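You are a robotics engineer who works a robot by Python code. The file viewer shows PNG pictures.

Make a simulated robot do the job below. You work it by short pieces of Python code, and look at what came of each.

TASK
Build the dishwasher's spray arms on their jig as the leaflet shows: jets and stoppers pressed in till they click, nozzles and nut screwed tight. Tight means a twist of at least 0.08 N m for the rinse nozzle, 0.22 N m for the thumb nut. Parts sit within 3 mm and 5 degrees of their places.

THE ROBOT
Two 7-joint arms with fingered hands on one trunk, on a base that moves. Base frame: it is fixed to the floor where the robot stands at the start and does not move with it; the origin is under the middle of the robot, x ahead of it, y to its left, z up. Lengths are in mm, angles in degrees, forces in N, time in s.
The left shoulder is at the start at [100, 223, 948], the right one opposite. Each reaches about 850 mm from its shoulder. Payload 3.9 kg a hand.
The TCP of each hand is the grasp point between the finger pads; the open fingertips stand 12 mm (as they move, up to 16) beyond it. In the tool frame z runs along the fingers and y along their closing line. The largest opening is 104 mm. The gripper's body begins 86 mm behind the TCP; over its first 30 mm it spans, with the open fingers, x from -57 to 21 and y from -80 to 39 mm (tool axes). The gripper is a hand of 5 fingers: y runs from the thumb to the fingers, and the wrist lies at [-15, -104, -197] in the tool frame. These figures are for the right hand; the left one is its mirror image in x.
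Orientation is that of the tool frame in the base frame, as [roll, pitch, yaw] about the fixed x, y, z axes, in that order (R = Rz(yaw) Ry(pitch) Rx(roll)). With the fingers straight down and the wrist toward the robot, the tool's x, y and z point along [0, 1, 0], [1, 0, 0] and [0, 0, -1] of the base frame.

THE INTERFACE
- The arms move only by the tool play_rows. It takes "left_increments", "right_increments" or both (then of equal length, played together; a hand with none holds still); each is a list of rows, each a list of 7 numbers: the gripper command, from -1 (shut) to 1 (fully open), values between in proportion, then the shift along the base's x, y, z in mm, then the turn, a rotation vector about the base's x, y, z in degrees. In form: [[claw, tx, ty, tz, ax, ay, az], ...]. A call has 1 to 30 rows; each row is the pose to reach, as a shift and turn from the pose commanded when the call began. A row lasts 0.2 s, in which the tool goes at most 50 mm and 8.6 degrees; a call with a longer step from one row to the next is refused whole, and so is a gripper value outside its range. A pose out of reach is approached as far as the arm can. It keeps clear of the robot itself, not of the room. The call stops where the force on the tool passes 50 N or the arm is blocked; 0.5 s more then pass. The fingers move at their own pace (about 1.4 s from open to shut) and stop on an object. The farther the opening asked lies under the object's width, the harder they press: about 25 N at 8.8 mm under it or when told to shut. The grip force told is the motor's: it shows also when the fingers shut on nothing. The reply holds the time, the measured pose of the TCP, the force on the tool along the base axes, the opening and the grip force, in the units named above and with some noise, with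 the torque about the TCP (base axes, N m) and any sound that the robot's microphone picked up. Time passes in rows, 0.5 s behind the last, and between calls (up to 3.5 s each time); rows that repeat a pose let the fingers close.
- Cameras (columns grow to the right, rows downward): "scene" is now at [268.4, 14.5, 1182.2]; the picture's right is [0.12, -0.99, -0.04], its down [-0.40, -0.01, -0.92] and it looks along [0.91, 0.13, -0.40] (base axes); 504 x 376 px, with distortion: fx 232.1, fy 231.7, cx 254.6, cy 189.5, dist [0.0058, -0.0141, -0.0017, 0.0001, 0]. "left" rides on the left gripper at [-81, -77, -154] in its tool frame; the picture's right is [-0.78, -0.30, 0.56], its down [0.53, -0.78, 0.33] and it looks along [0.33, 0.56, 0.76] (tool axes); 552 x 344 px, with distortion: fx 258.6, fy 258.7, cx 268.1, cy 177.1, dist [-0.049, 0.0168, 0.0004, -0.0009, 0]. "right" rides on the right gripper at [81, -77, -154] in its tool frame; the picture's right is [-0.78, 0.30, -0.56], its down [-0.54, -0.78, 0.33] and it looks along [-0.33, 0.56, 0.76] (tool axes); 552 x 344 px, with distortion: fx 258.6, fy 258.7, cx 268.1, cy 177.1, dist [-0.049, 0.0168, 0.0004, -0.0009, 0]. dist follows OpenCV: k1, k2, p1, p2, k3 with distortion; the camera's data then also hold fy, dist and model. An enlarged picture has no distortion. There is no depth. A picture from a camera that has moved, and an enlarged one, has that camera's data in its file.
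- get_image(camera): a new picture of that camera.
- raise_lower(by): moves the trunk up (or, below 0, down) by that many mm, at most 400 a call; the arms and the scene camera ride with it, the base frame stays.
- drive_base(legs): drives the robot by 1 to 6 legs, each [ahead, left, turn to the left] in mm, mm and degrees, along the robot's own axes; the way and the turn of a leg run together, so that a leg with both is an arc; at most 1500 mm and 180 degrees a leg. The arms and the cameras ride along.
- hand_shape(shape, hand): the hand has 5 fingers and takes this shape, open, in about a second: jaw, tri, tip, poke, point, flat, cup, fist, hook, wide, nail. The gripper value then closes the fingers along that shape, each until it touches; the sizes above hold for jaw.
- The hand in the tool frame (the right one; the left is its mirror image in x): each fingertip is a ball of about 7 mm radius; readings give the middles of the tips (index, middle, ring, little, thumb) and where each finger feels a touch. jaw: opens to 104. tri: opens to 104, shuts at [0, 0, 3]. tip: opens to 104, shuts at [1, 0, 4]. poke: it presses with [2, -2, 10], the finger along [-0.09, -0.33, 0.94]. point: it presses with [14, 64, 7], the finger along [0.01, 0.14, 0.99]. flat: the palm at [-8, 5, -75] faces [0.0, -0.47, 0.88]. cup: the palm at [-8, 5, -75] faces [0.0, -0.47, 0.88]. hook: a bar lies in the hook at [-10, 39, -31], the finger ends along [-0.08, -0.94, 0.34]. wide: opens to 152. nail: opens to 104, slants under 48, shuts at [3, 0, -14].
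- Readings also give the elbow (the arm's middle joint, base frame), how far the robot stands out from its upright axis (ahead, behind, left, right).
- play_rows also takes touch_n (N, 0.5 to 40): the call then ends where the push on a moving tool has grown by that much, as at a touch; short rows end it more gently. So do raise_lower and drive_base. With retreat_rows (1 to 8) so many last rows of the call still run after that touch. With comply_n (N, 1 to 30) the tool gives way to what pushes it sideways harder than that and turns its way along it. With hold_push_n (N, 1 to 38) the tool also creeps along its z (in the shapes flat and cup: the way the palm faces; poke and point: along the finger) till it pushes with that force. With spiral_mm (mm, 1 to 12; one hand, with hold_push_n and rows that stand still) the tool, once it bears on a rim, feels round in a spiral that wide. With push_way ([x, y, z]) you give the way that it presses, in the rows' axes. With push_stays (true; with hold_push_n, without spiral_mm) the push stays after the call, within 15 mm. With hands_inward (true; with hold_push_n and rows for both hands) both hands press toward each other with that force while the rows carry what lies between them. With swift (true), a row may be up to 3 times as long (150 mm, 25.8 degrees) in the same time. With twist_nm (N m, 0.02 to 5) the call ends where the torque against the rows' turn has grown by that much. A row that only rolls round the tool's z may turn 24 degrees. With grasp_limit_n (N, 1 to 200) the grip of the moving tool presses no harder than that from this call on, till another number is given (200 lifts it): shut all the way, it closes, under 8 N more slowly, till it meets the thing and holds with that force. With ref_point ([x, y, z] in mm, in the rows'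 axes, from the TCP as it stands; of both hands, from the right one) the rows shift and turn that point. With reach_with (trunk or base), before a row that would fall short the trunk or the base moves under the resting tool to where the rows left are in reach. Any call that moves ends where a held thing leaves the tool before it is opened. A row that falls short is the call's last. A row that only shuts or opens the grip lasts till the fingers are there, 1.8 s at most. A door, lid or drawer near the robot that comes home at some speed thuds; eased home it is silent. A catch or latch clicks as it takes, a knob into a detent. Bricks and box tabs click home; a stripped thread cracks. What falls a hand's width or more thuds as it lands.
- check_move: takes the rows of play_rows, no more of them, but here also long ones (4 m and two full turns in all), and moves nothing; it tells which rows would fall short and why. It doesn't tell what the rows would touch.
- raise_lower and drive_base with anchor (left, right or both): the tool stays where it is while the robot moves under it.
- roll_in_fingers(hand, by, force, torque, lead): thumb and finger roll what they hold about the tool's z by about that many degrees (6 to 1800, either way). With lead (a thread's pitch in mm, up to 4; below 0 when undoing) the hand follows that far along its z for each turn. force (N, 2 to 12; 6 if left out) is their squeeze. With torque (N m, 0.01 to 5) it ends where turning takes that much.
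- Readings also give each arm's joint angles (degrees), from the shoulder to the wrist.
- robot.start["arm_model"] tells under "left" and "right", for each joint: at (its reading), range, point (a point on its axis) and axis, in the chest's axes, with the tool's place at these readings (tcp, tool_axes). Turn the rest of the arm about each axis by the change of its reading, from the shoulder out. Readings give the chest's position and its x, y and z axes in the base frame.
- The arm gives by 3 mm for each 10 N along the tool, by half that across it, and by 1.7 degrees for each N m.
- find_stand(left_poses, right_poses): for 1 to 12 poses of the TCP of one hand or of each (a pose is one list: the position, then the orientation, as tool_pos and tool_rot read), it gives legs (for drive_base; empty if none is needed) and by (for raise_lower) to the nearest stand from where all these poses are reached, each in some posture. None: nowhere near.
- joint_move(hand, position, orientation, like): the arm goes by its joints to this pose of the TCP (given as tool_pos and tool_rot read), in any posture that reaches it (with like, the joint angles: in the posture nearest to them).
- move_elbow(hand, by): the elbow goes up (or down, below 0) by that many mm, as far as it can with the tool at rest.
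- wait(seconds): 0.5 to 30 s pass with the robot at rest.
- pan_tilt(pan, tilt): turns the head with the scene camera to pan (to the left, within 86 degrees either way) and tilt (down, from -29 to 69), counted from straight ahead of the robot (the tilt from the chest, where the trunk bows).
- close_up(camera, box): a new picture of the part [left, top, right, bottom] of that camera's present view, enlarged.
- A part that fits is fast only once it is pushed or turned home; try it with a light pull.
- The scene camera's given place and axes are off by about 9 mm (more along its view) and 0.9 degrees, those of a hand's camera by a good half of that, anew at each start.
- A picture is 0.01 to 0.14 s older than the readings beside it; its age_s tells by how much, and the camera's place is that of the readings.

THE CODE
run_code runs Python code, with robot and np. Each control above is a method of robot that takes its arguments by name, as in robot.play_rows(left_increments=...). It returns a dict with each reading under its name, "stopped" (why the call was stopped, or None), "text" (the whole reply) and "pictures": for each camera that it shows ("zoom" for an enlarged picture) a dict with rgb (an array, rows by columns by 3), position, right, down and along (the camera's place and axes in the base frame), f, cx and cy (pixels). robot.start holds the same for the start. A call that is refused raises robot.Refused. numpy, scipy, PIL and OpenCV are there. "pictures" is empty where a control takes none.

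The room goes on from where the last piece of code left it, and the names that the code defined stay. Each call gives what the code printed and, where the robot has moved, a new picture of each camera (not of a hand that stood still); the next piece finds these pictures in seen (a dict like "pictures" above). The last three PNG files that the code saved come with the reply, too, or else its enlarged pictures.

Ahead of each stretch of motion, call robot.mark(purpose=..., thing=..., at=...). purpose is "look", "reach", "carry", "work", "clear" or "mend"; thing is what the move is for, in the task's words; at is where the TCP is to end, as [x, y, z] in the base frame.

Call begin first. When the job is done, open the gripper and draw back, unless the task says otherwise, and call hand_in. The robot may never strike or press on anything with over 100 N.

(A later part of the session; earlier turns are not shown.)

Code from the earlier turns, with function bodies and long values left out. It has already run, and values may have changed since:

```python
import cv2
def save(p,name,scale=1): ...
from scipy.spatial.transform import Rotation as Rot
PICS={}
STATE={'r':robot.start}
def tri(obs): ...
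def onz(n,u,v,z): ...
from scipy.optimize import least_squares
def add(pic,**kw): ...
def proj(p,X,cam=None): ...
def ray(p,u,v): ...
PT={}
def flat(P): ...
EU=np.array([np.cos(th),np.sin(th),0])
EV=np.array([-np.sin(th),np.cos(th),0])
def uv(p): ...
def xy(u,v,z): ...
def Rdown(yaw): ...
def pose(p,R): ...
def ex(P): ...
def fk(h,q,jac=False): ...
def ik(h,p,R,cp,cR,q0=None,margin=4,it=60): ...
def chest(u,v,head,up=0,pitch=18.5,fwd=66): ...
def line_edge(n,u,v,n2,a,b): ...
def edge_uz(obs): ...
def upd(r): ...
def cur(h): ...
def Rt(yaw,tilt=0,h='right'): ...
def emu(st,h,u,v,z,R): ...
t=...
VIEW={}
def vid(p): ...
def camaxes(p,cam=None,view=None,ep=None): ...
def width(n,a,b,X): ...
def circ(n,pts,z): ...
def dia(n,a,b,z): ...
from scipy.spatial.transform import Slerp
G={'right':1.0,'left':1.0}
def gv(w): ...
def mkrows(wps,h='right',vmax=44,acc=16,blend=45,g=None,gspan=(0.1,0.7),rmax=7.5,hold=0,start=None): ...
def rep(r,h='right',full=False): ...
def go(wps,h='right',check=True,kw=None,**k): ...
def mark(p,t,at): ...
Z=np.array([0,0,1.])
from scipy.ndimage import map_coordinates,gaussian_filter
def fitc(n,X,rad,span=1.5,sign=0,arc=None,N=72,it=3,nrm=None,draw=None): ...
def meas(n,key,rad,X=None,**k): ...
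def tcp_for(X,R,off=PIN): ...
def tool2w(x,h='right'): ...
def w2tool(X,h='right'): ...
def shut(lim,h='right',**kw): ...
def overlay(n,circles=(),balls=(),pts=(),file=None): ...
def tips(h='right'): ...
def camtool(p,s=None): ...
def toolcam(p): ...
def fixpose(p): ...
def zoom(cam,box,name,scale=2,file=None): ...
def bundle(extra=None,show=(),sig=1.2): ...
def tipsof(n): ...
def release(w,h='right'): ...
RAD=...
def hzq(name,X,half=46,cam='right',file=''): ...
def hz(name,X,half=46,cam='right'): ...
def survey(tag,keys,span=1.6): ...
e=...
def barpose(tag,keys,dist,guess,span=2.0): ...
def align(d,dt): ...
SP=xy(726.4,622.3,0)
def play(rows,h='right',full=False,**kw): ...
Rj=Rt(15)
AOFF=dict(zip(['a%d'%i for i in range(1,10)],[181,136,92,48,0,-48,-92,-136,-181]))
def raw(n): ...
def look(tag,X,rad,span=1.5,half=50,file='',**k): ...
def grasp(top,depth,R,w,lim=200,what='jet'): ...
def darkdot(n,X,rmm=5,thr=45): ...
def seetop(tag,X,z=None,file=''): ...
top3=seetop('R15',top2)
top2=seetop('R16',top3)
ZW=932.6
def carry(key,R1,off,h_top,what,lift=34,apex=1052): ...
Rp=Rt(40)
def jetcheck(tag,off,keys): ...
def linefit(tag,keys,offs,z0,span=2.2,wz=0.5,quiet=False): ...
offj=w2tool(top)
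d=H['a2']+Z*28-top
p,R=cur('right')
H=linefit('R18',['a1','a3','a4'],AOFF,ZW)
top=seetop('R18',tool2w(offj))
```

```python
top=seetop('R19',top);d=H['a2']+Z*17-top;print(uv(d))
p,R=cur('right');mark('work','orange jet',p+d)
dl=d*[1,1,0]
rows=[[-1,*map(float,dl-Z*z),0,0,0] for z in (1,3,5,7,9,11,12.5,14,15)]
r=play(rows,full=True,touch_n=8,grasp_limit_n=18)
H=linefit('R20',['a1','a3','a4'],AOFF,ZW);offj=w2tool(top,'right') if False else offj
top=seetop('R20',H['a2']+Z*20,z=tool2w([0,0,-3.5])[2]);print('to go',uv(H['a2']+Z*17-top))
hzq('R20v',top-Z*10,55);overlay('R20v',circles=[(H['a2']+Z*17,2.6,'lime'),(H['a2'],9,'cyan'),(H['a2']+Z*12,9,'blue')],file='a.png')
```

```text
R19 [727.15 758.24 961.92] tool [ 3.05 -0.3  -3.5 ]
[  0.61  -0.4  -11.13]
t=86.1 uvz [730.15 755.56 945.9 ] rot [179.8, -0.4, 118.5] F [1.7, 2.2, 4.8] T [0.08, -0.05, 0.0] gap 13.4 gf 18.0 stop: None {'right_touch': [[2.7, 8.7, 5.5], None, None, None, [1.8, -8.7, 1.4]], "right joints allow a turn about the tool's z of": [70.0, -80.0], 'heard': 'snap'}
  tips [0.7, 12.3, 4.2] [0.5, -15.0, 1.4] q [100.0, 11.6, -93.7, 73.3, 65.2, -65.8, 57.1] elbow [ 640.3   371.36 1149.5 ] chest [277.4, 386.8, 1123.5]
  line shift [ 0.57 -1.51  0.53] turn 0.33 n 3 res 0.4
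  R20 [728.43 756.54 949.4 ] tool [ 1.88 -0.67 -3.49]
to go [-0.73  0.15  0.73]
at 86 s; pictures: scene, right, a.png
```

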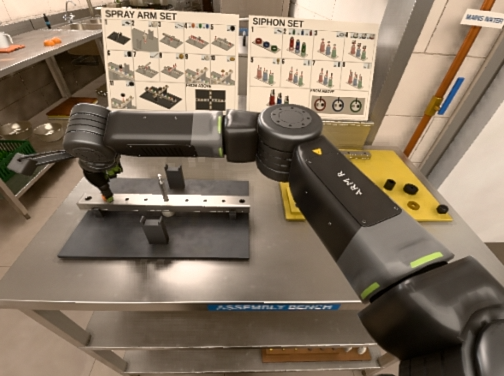

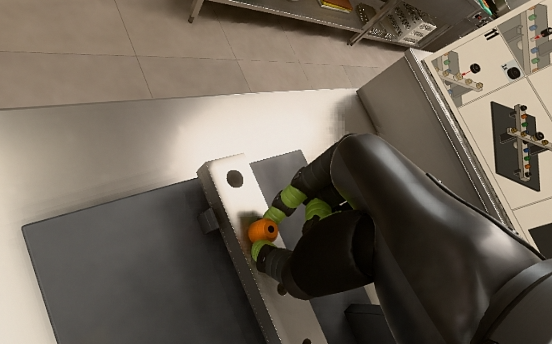

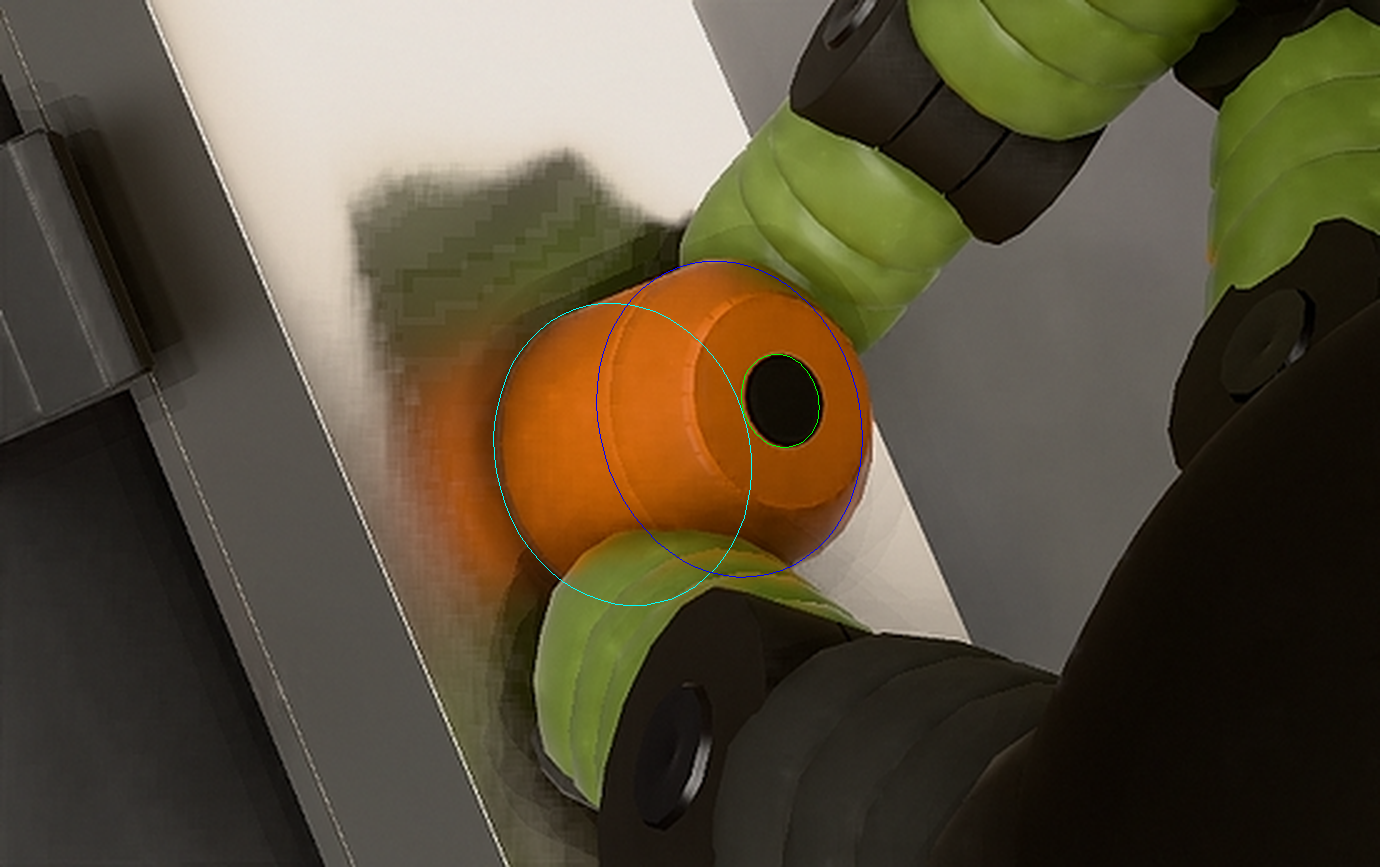

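```python
def pull(dz,lat=np.zeros(3)):
    return play([[-1,*map(float,lat*0.6+Z*dz*0.6),0,0,0]]+[[-1,*map(float,lat+Z*dz),0,0,0]]*3)
mark('work','orange jet, light pull',cur('right')[0]+Z*2)
r=pull(4.5)
H=linefit('R21',['a1','a3','a4'],AOFF,ZW)
hzq('R21v',H['a2']+Z*7,55);q=darkdot('R21v',H['a2']+Z*17);print('top vs seat',uv(onz('R21v',*q,H['a2'][2]+17)-H['a2']))
overlay('R21v',circles=[(H['a2']+Z*17,2.6,'lime'),(H['a2'],9,'cyan')],file='a.png')
```

```text
t=87.0 uvz [730.21 755.27 946.2 ] rot [180.0, -0.2, 118.4] F [1.5, 2.0, -0.5] T [0.0, -0.01, 0.0] gap 12.7 gf 17.8 stop: None {'left_mean force': [-0.4, 0.02, 0.47], 'right_mean force': [0.97, 1.69, -0.67], 'right_touch': [[1.6, 8.0, 4.5], None, None, None, [1.2, -9.9, 1.9]], "right joints allow a turn about the tool's z of": [70.0, -80.0]}
  line shift [ 0.43 -1.53  0.66] turn 0.24 n 3 res 0.3
top vs seat [ 0.16 -0.05 17.  ]
at 87 s; pictures: scene, a.png
```

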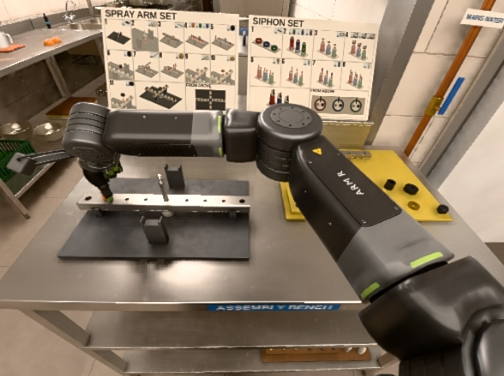

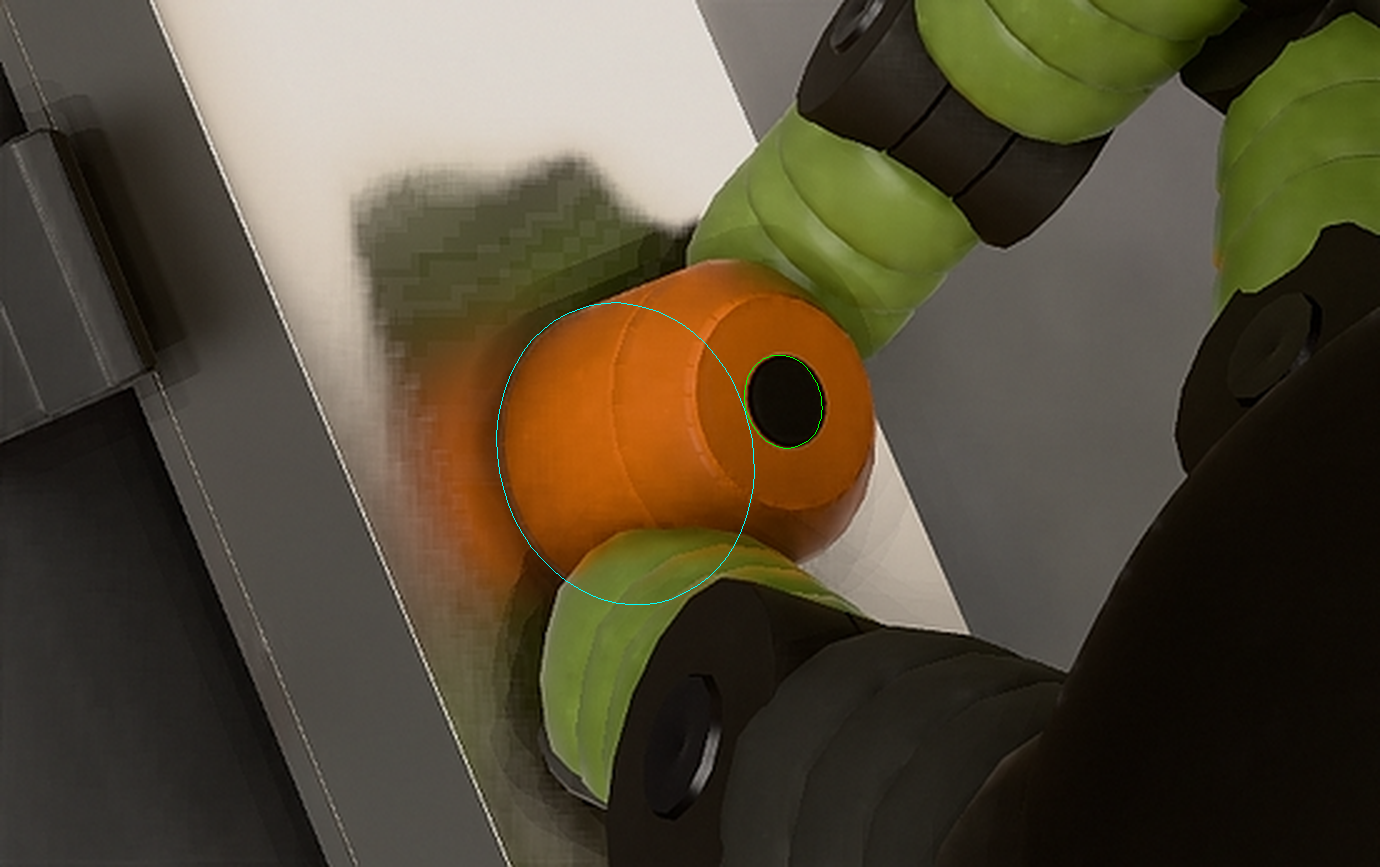

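```python
from matplotlib.path import Path as MP
HANDP=MP([(240,250),(255,200),(283,150),(338,122),(385,126),(445,172),(560,240),(560,360),(378,360),(370,300),(298,324),(245,295)])
def pixof(X,cam='right'):
    p=dict(robot.get_image(camera=cam)['pictures'][cam]);p['cam']=cam;p['state']=STATE['r'];fixpose(p);raw_=VIEW.pop(vid(p),None);return proj(p,X)
def locate(tag,keys,nmax=5):
    px=pixof(np.array([PT[k] for k in keys]));obs=[]
    for k,q in zip(keys,px):
        m=RAD[k]*1.5+6
        if not(m<q[0]<552-m and m<q[1]<344-m) or HANDP.contains_point(q) or len(obs)>=nmax:continue
        n=tag+k;hzq(n,PT[k],50);raw(n)
        try:
            X0=onz(n,*darkdot(n,PT[k]),PT[k][2]) if k[0] in 'jn' else PT[k]
            X,rad,e=fitc(n,X0,RAD[k],span=min(2.5,RAD[k]*0.5))
        except Exception as ex_:print('  fail',k);continue
        if e<0.12 and abs(rad-RAD[k])<0.45:obs.append((n,proj(n,X),k))
        else:print('  skip',k,round(rad,2),round(e,2))
    f=lambda t:np.concatenate([(proj(n,PT[k]+t)-q)/3 for n,q,k in obs]+[t/[3,3,1.0]])
    s=least_squares(f,np.zeros(3),loss='soft_l1');print('  locate',uv(s.x),[o[2] for o in obs],'res',np.abs(s.fun[:-3]).max().round(1) if obs else None);return s.x
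for k in 'j1 j2 j3 j4 j5 j6'.split():RAD[k]=2.6
RAD['h1']=RAD['h2']=7.75;RAD['r3']=6.75
for k in 'r1 r2 r4 r5'.split():RAD[k]=4.4
for k in 'a2 a3 a4 a6 a7 a8'.split():RAD[k]=4.7
def leave_to(T,R1,w,what_left,what,w0=30,up=40,apex=1050):
    p,R=cur('right');a,b=uv(p),uv(T)
    mark('clear',what_left,p+Z*up);release(w0);mark('reach',what,T)
    if a[1]>600:wp=[(p*[1,1,0]+Z*apex,R,40),(xy((a[0]+b[0])/2,540,apex),Slerp([0,1],Rot.concatenate([R,R1]))(0.4),90),(T+Z*62,R1,36),(T,R1)]
    else:zz=max(a[2]+up+15,b[2]+62);wp=[(p*[1,1,0]+Z*zz,R,25),(T*[1,1,0]+Z*(b[2]+62),R1,36),(T,R1)]
    return go(wp,g=gv(w),gspan=(0.3,0.6),hold=2,acc=13)
r=leave_to(tcp_for(PT['j3']-Z*7.5,Rj),Rj,32,'orange jet','green jet')
t=locate('R22',['j1','h1','h2','j5','j6','a9','r1'])
top=seetop('R22',PT['j3']+t,file=None)
```

```text
Traceback (most recent call last):
  File "code56", line 1, in <module>
    from matplotlib.path import Path as MP
ModuleNotFoundError: No module named 'matplotlib'
at 87 s; pictures: none, as the robot has not moved
```

```python
HANDP=np.array([(240,250),(255,200),(283,150),(338,122),(385,126),(445,172),(560,240),(560,360),(378,360),(370,300),(298,324),(245,295)],np.float32)
def pixof(X,cam='right'):
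    p=dict(robot.get_image(camera=cam)['pictures'][cam]);p['cam']=cam;p['state']=STATE['r'];fixpose(p);raw_=VIEW.pop(vid(p),None);return proj(p,X)
def locate(tag,keys,nmax=5):
    px=pixof(np.array([PT[k] for k in keys]));obs=[]
    for k,q in zip(keys,px):
        m=RAD[k]*1.5+6
        if not(m<q[0]<552-m and m<q[1]<344-m) or cv2.pointPolygonTest(HANDP,(float(q[0]),float(q[1])),False)>0 or len(obs)>=nmax:continue
        n=tag+k;hzq(n,PT[k],50);raw(n)
        try:
            X0=onz(n,*darkdot(n,PT[k]),PT[k][2]) if k[0] in 'jn' else PT[k]
            X,rad,e=fitc(n,X0,RAD[k],span=min(2.5,RAD[k]*0.5))
        except Exception as ex_:print('  fail',k);continue
        if e<0.12 and abs(rad-RAD[k])<0.45:obs.append((n,proj(n,X),k))
        else:print('  skip',k,round(rad,2),round(e,2))
    f=lambda t:np.concatenate([(proj(n,PT[k]+t)-q)/3 for n,q,k in obs]+[t/[3,3,1.0]])
    s=least_squares(f,np.zeros(3),loss='soft_l1');print('  locate',uv(s.x),[o[2] for o in obs],'res',np.abs(s.fun[:-3]).max().round(1) if obs else None);return s.x
for k in 'j1 j2 j3 j4 j5 j6'.split():RAD[k]=2.6
RAD['h1']=RAD['h2']=7.75;RAD['r3']=6.75
for k in 'r1 r2 r4 r5'.split():RAD[k]=4.4
for k in 'a2 a3 a4 a6 a7 a8'.split():RAD[k]=4.7
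def leave_to(T,R1,w,what_left,what,w0=30,up=40,apex=1050):
    p,R=cur('right');a,b=uv(p),uv(T)
    mark('clear',what_left,p+Z*up);release(w0);mark('reach',what,T)
    if a[1]>600:wp=[(p*[1,1,0]+Z*apex,R,40),(xy((a[0]+b[0])/2,540,apex),Slerp([0,1],Rot.concatenate([R,R1]))(0.4),90),(T+Z*62,R1,36),(T,R1)]
    else:zz=max(a[2]+up+15,b[2]+62);wp=[(p*[1,1,0]+Z*zz,R,25),(T*[1,1,0]+Z*(b[2]+62),R1,36),(T,R1)]
    return go(wp,g=gv(w),gspan=(0.3,0.6),hold=2,acc=13)
r=leave_to(tcp_for(PT['j3']-Z*7.5,Rj),Rj,32,'orange jet','green jet')
t=locate('R22',['j1','h1','h2','j5','j6','a9','r1'])
top=seetop('R22',PT['j3']+t,file=None)
```

```text
t=88.6 uvz [729.07 755.85 946.9 ] rot [-179.9, -0.2, 118.4] F [0.1, 0.0, 0.3] T [0.0, -0.01, -0.01] gap 32.6 gf 0.0 stop: None {'left_mean force': [-0.03, 0.1, 0.24], 'right_mean force': [0.62, 0.89, -0.07], "right joints allow a turn about the tool's z of": [70.0, -80.0]}
t=93.6 uvz [743.86 202.66 915.1 ] rot [179.9, 0.0, 93.5] F [0.6, -0.4, -0.7] T [0.0, -0.04, 0.03] gap 29.3 gf 0.1 stop: None {'left_mean force': [0.1, -0.17, -0.25], 'right_mean force': [0.19, 0.11, 0.01], "right joints allow a turn about the tool's z of": [130.0, -200.0]}
  tips [0.0, 22.4, 4.2] [-0.5, -22.8, 2.6] q [103.4, 104.5, -97.8, 125.0, 65.8, -61.4, 39.6] elbow [ 437.06  -52.66 1103.9 ] chest [276.1, 385.1, 1120.0]
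  locate [ 0.09  0.31 -0.54] ['j1', 'h1', 'h2', 'j5', 'r1'] res 1.5
  R22 [743.18 202.69 917.9 ] tool [ 0.21 -0.64 -2.8 ]
at 94 s; pictures: scene, right, R22.png
```

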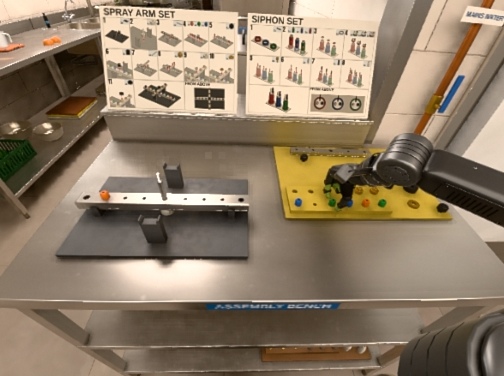

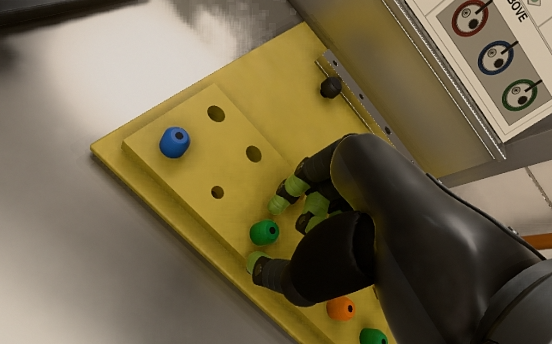

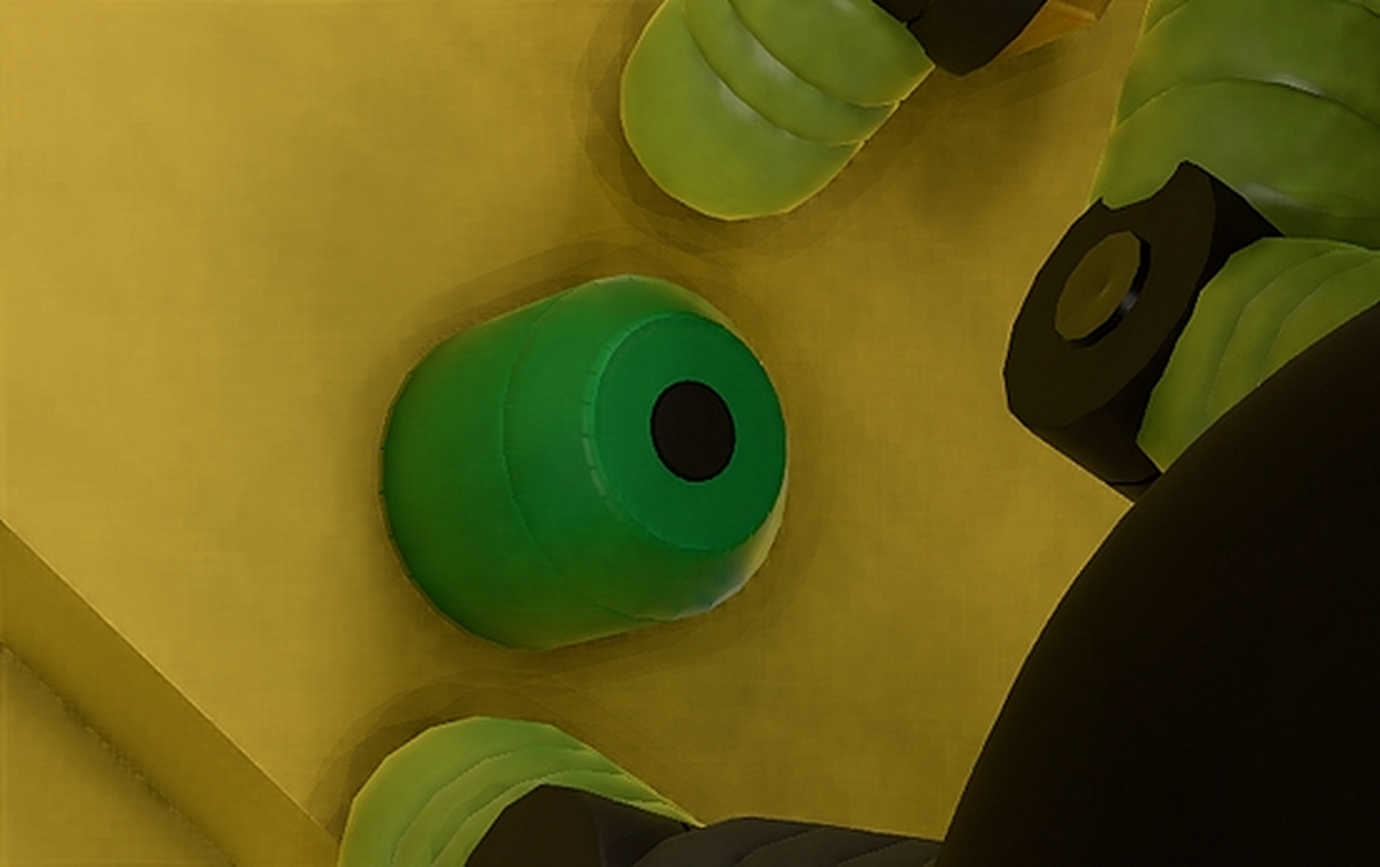

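```python
def pinch(top,ztop,lim,tolx=0.7,want=(0,-0.7)):
    p,R=cur('right');e=w2tool(top)-[want[0],want[1],ztop]
    if abs(e[0])<tolx:e[0]=0
    if abs(e[1])<1.3:e[1]=0
    if abs(e[2])<0.6:e[2]=0
    d=[float(a) for a in R.apply(e)];print('  adjust',e)
    rows=([[G['right'],*d,0,0,0]]*2 if np.any(e) else [])+[[-1,*d,0,0,0]]*2
    r=play(rows,full=True,grasp_limit_n=lim);return r
TRAYM=['j1','h1','h2','j4','j5','j6','r1','r2','a9']
r=pinch(top,-4.0,16)
t=locate('R23',['j1','h1','h2','j5','j6','r1']);top=seetop('R23',PT['j3']+t);offj=w2tool(top)
Rp=Rt(38);r=carry('a3',Rp,offj,30,'green jet')
def aim(tag,key,keys,offj,show=True):
    H=linefit(tag,keys,AOFF,ZW+0.6);top=seetop(tag,tool2w(offj));d=H[key]+Z*17-top;print('  to go',uv(d))
    hzq(tag+'v',top-Z*14,62,file='');overlay(tag+'v',circles=[(top,2.6,'lime'),(top-Z*17,9,'cyan'),(top-Z*5,9,'blue'),(H[key],RAD[key],'red')],file='a.png');return H,top,d
H,top,d=aim('R24','a3',['a1','a4','a6'],offj)
```

```text
adjust [0.  0.  1.2]
t=95.1 uvz [743.6  202.91 914.7 ] rot [179.9, 0.0, 93.5] F [-0.3, -0.1, 0.8] T [0.0, 0.0, -0.01] gap 12.5 gf 15.7 stop: None {'left_mean force': [0.08, -0.21, -0.08], 'right_mean force': [-0.46, 0.25, 1.45], 'right_touch': [[1.3, 9.2, 3.6], None, None, None, [-0.7, -9.1, 4.8]], "right joints allow a turn about the tool's z of": [130.0, -200.0]}
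  tips [1.3, 13.3, 4.1] [0.2, -13.9, 2.9] q [103.4, 104.4, -97.8, 125.0, 65.7, -61.3, 39.7] elbow [ 437.06  -52.66 1103.9 ] chest [275.9, 385.2, 1120.0]
  locate [-0.52 -0.28 -0.21] ['j1', 'h1', 'h2', 'j5', 'r1'] res 0.7
  R23 [743.9  202.37 918.23] tool [-0.6   0.15 -3.53]
t=100.0 uvz [726.14 714.29 959.5 ] rot [-180.0, -0.1, 116.2] F [-0.2, 0.6, 0.6] T [-0.03, 0.01, 0.02] gap 11.6 gf 16.0 stop: None {'left_mean force': [-0.12, -0.03, 0.12], 'right_mean force': [-0.09, 0.06, -0.04], 'right_touch': [[4.7, 10.1, 3.2], None, None, None, [5.4, -8.3, 3.3]], "right joints allow a turn about the tool's z of": [90.0, -100.0]}
  tips [4.8, 14.7, 4.3] [4.7, -12.6, 3.0] q [102.6, 18.6, -94.0, 83.8, 65.2, -69.4, 61.9] elbow [ 649.56  332.53 1156.8 ] chest [277.3, 388.0, 1121.6]
  skip a6 6.23 0.23
  line shift [-0.23 -0.04  0.77] turn 0.28 n 2 res 0.3
  R24 [725.26 717.42 963.03] tool [ 3.01  1.23 -3.53]
  to go [  1.44  -3.27 -12.06]
at 100 s; pictures: scene, right, a.png
```

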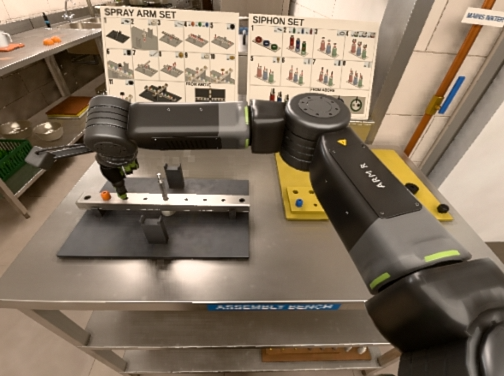

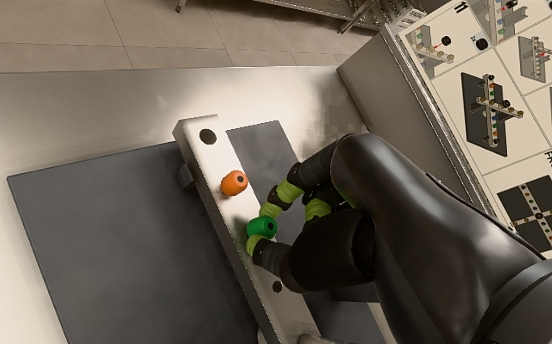

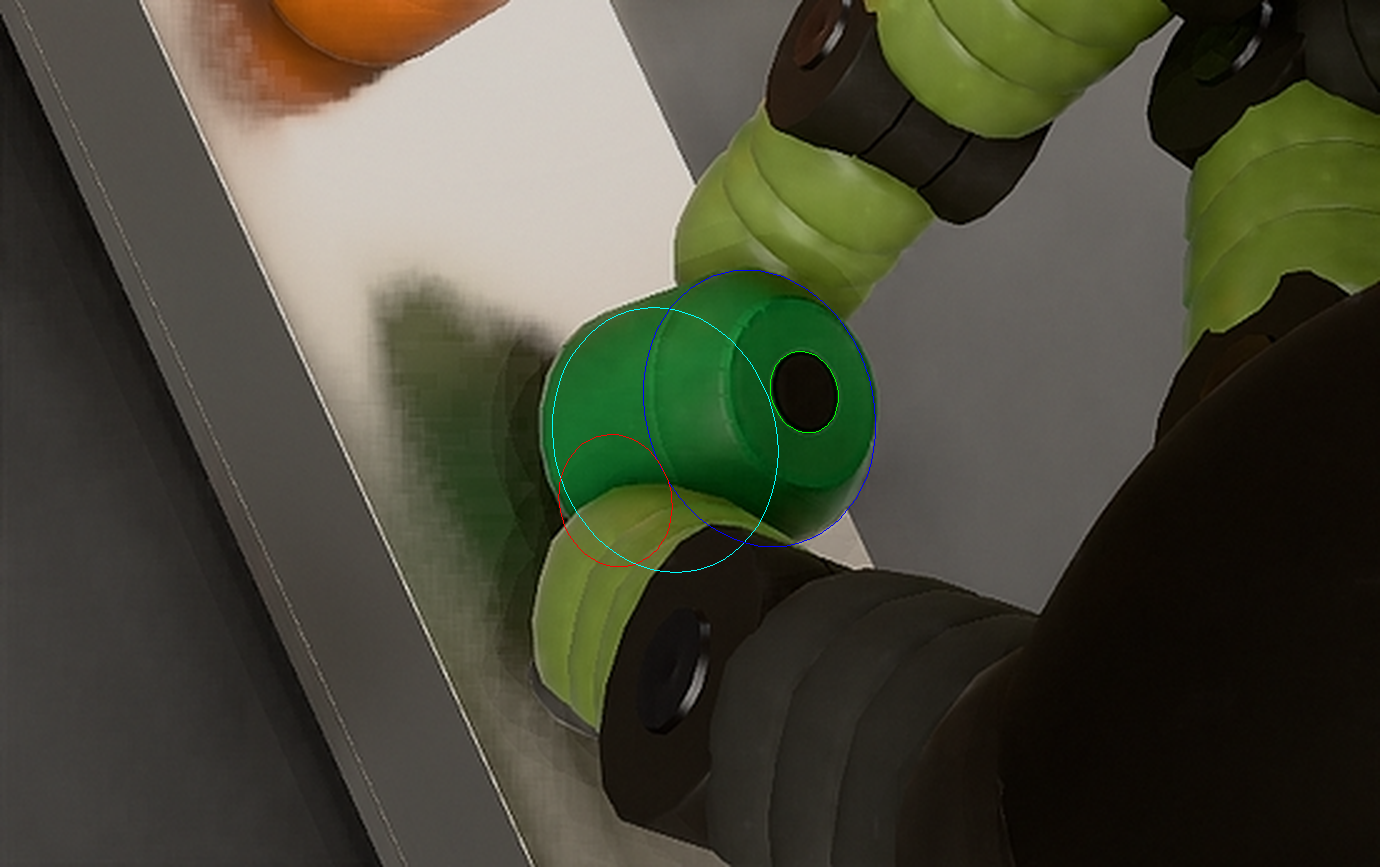

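```python
def fitfixed(n,X,rad,arc,span=2.0,N=50):
    p=PICS[n];img=gaussian_filter(np.asarray(p['rgb'],float),(0.7,0.7,0));s=p['scale'];X=np.array(X,float)
    a=np.radians(np.linspace(*arc,N));D=np.cos(a)[:,None]*EU+np.sin(a)[:,None]*EV
    for k in range(3):
        rr=rad+np.linspace(-span,span,61);q=(proj(p,X+D[:,None,:]*rr[None,:,None])+0.5)/s-0.5
        V=np.stack([map_coordinates(img[...,c],[q[...,1],q[...,0]],order=1,mode='nearest') for c in range(3)],-1)
        m=gaussian_filter(np.linalg.norm(np.gradient(V,axis=1),axis=2),(0,1.5));E=np.c_[np.cos(a),np.sin(a)]*rr[m.argmax(1)][:,None]
        sol=least_squares(lambda x:np.r_[np.linalg.norm(E-x,axis=1)-rad,x*0.1],[0,0],loss='cauchy',f_scale=0.15);X=X+sol.x[0]*EU+sol.x[1]*EV;span=max(0.7,span*0.6)
    return X,float(np.median(np.abs(sol.fun[:-2])))
def camdir(n,X):d=uv(PICS[n]['position']-X);return np.degrees(np.arctan2(d[1],d[0]))
def aim(tag,key,keys,offj,hgt=17,rb=8.9,peg=6):
    H=linefit(tag,keys,AOFF,ZW+0.6);top=seetop(tag,tool2w(offj));a=camdir(tag,top)
    b,e=fitfixed(tag,top-Z*hgt,rb,(a-88,a+25));ax=(top-b)/np.linalg.norm(top-b);tip=b-ax*peg
    d=(H[key]-tip)*[1,1,0]+Z*(H[key][2]-b[2]);print('  lean',np.degrees(uv(ax)[:2]),'res',round(e,2),'to go',uv(d))
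    overlay(tag,circles=[(top,2.6,'lime'),(b,rb,'cyan'),(H[key],RAD[key],'red')],file='a.png');return H,top,d
def press(d,what,over=4.5,lim=None,tn=10):
    p,R=cur('right');mark('work',what,p+d);dl=d*[1,1,0];D=-d[2]
    zs=[1.0,2.5]+list(np.arange(4.5,D+over-1,2.0))+[D+over]
    rows=[[-1,*map(float,dl*(0.7 if i==0 else 1)-Z*z),0,0,0] for i,z in enumerate(zs)]
    return play(rows,full=True,touch_n=tn,**({'grasp_limit_n':lim} if lim else {}))
def seated(tag,key,keys,hgt=17):
    H=linefit(tag,keys,AOFF,ZW+0.6);hzq(tag+'v',H[key]+Z*7,55);q=darkdot(tag+'v',H[key]+Z*hgt);e=onz(tag+'v',*q,H[key][2]+hgt)-H[key];print('  top vs seat',uv(e)[:2])
    overlay(tag+'v',circles=[(H[key]+Z*hgt,2.6,'lime'),(H[key],9,'cyan')],file='b.png');return np.linalg.norm(e[:2])
H,top,d=aim('R25','a3',['a1','a4'],w2tool(top))
if np.linalg.norm(d[:2])<6:
    r=press(d,'green jet');seated('R26','a3',['a1','a4'])
```

```text
line shift [-0.23 -0.04  0.77] turn 0.28 n 2 res 0.3
  R25 [725.28 717.42 963.03] tool [ 3.    1.24 -3.53]
  lean [ 3.38 -2.22] res 0.05 to go [  2.79  -4.15 -12.06]
t=102.4 uvz [729.29 709.43 945.5 ] rot [179.8, -0.2, 116.4] F [-0.9, 0.3, 8.1] T [0.04, -0.04, 0.04] gap 11.8 gf 16.0 stop: None {'right_touch': [[2.8, 11.0, 6.0], None, None, None, [5.8, -9.4, 5.0]], "right joints allow a turn about the tool's z of": [100.0, -100.0], 'heard': 'snap'}
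  tips [2.5, 13.2, 3.2] [5.3, -12.6, 2.7] q [101.1, 19.3, -94.4, 84.2, 63.7, -68.2, 62.1] elbow [ 650.39  332.5  1149.8 ] chest [276.8, 386.2, 1121.3]
  line shift [ 0.26 -1.53 -0.29] turn 0.1 n 2 res 0.1
  top vs seat [ 0.21 -0.11]
at 102 s; pictures: scene, right, a.png, b.png
```

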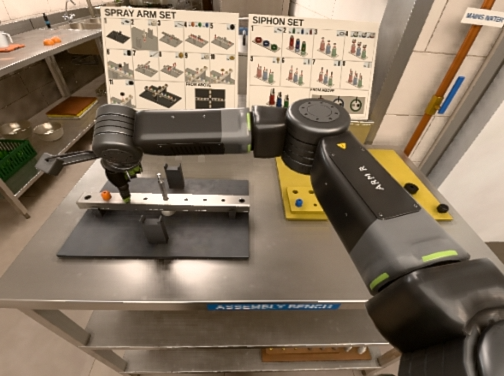

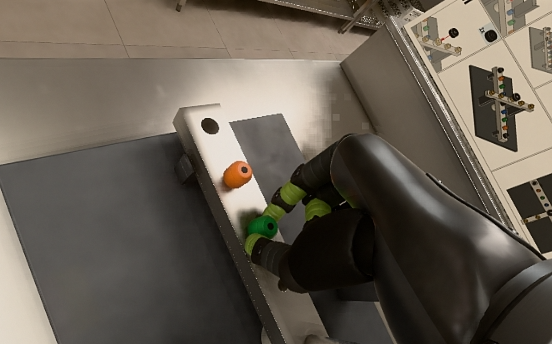

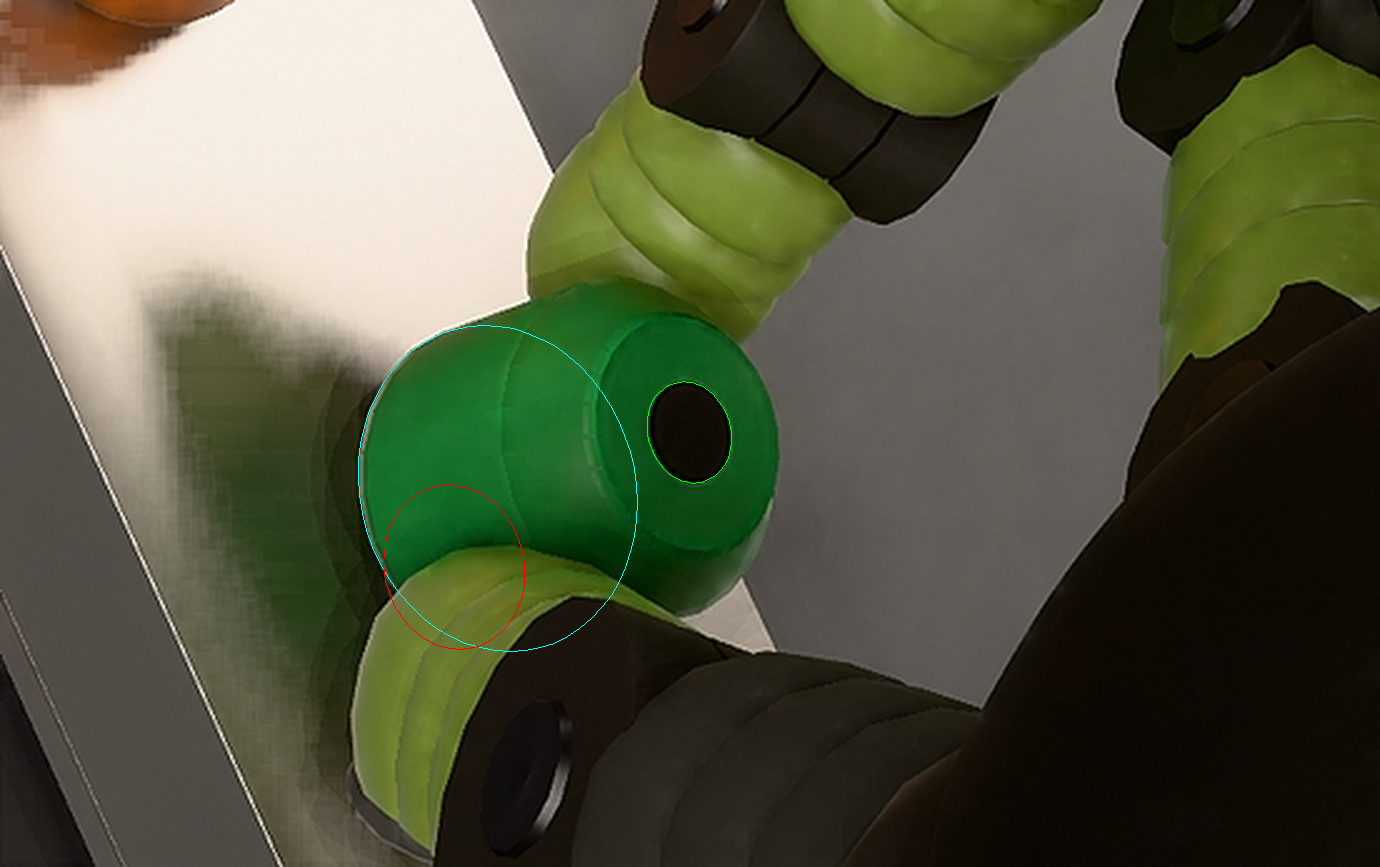

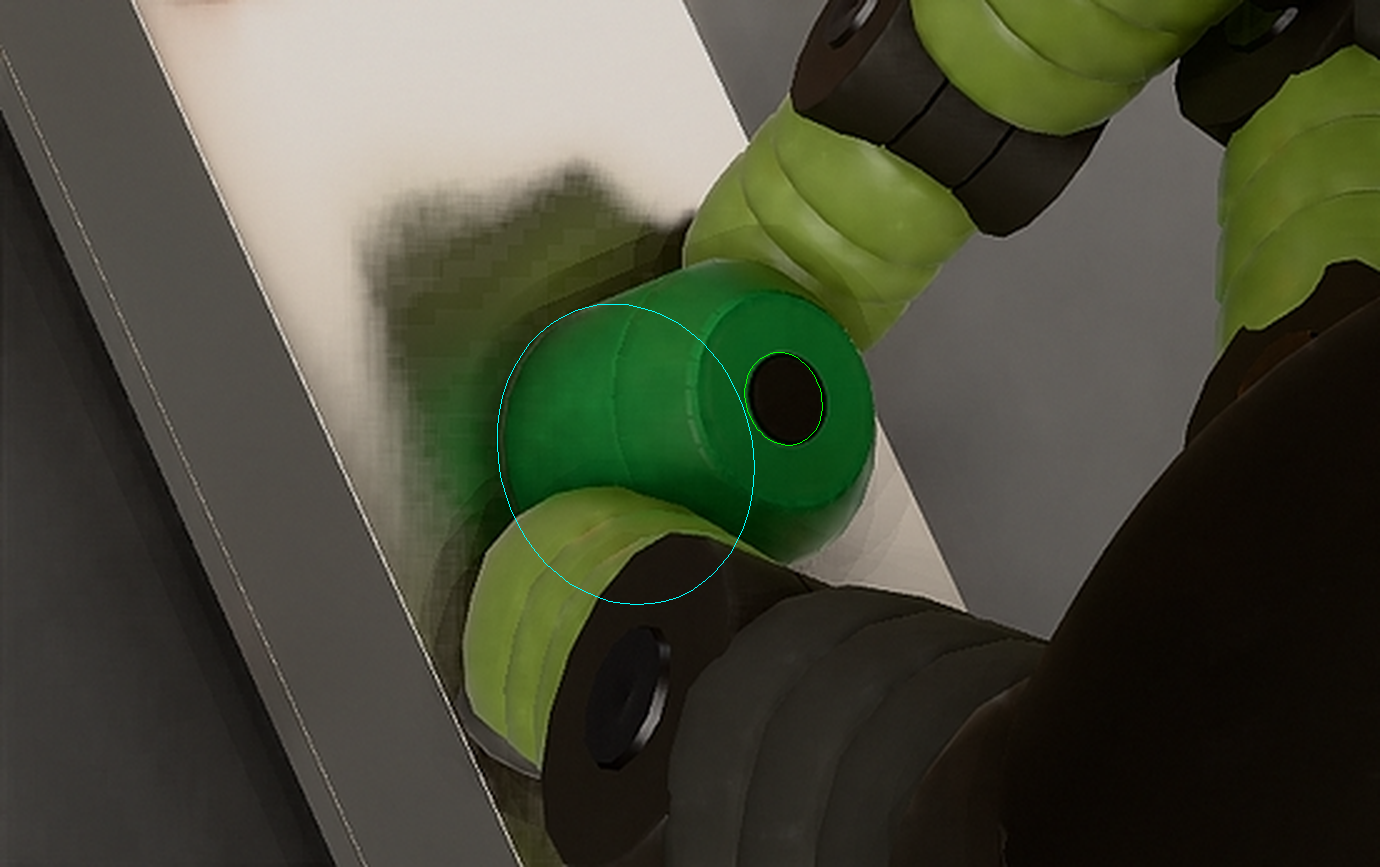

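```python
mark('work','green jet, light pull',cur('right')[0]+Z*2)
r=pull(7.5);e=seated('R27','a3',['a1','a4'])
if e<0.8:
    r=leave_to(tcp_for(PT['j1']-Z*8,Rj),Rj,32,'green jet','blue jet')
    t=locate('R28',['h1','h2','j4','j5','a9','r1']);top=seetop('R28',PT['j1']+t,file=None)
```

```text
t=103.7 uvz [719.96 716.49 948.7 ] rot [-179.6, -0.6, 117.2] F [-12.9, 13.3, -2.6] T [0.09, 0.09, 0.06] gap 9.0 gf 16.0 stop: None {'left_mean force': [-0.04, -0.35, 0.14], 'right_mean force': [-8.27, 9.54, -3.37], 'right_touch': [[-0.2, 2.4, 3.2], None, None, None, None], "right joints allow a turn about the tool's z of": [100.0, -100.0]}
  skip a1 9.75 0.34
  skip a4 5.73 0.31
Traceback (most recent call last):
  File "code60", line 2, in <module>
    r=pull(7.5);e=seated('R27','a3',['a1','a4'])
                  ~~~~~~^^^^^^^^^^^^^^^^^^^^^^^^
  File "code59", line 22, in seated
    H=linefit(tag,keys,AOFF,ZW+0.6);hzq(tag+'v',H[key]+Z*7,55);q=darkdot(tag+'v',H[key]+Z*hgt);e=onz(tag+'v',*q,H[key][2]+hgt)-H[key];print('  top vs seat',uv(e)[:2])
  File "code53", line 11, in linefit
    s=least_squares(f,np.zeros(4));c,d=un(s.x);print('  line shift',uv(s.x[:3]),'turn',round(s.x[3],2),'n',len(obs),'res',np.abs(s.fun[:-4]).max().round(1))
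                                                                                                                          ~~~~~~~~~~~~~~~~~~~~~~^^
ValueError: zero-size array to reduction operation maximum which has no identity
at 104 s; pictures: scene, right, 468_zoom.png, 470_zoom.png
```

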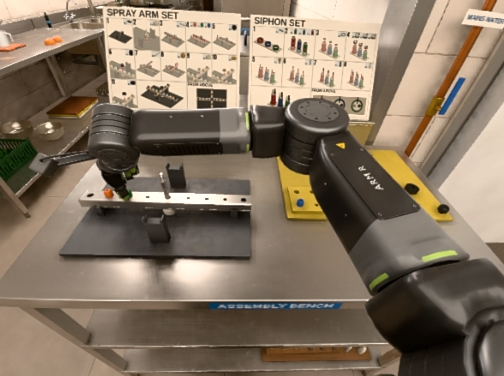

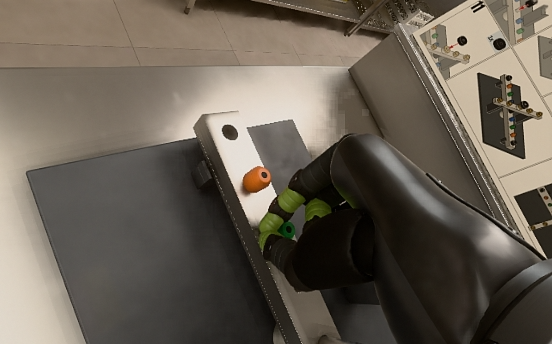

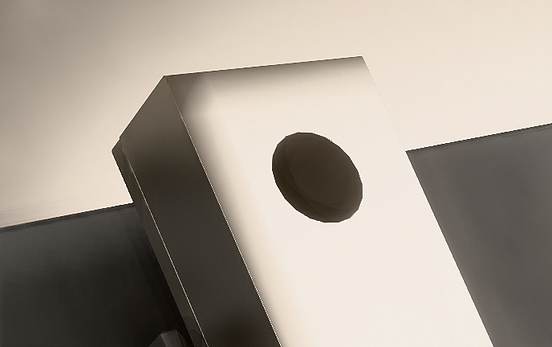

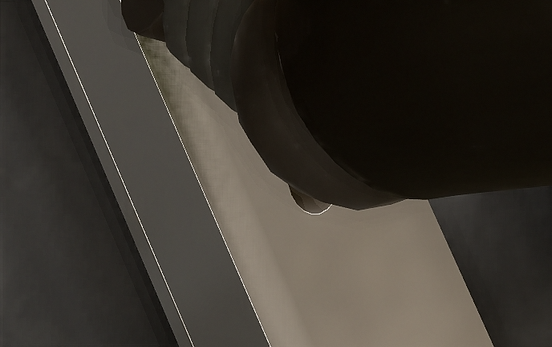

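```python
mark('mend','green jet',cur('right')[0])
r=release(32);rep(r,full=True)
try:e=seated('R27','a3',['a1','a4'])
except Exception as x:print(x)
hz('S27',SP+Z*ZW,110,cam='scene');
```

```text
t=106.6 uvz [714.79 719.29 947.7 ] rot [-179.9, 0.0, 116.5] F [-0.7, 1.0, -0.3] T [0.0, -0.02, -0.01] gap 31.2 gf 0.0 stop: None {'left_mean force': [-0.26, -0.1, -0.2], 'right_mean force': [-0.42, -0.01, -0.06], "right joints allow a turn about the tool's z of": [90.0, -100.0]}
t=106.6 uvz [714.79 719.29 947.7 ] rot [-179.9, 0.0, 116.5] F [-0.7, 1.0, -0.3] T [0.0, -0.02, -0.01] gap 31.2 gf 0.0 stop: None {'left_mean force': [-0.26, -0.1, -0.2], 'right_mean force': [-0.42, -0.01, -0.06], "right joints allow a turn about the tool's z of": [90.0, -100.0]}
  tips [0.0, 24.8, 4.6] [0.1, -23.9, 3.2] q [101.2, 17.8, -93.9, 84.6, 63.5, -69.6, 63.4] elbow [ 649.88  337.91 1151.3 ] chest [277.4, 387.8, 1123.0]
  skip a4 4.56 0.26
  line shift [ 0.45 -0.91 -0.  ] turn -0.01 n 1 res 0.0
  top vs seat [-0.32 -0.11]
at 107 s; pictures: scene, right, b.png, S27.png
```

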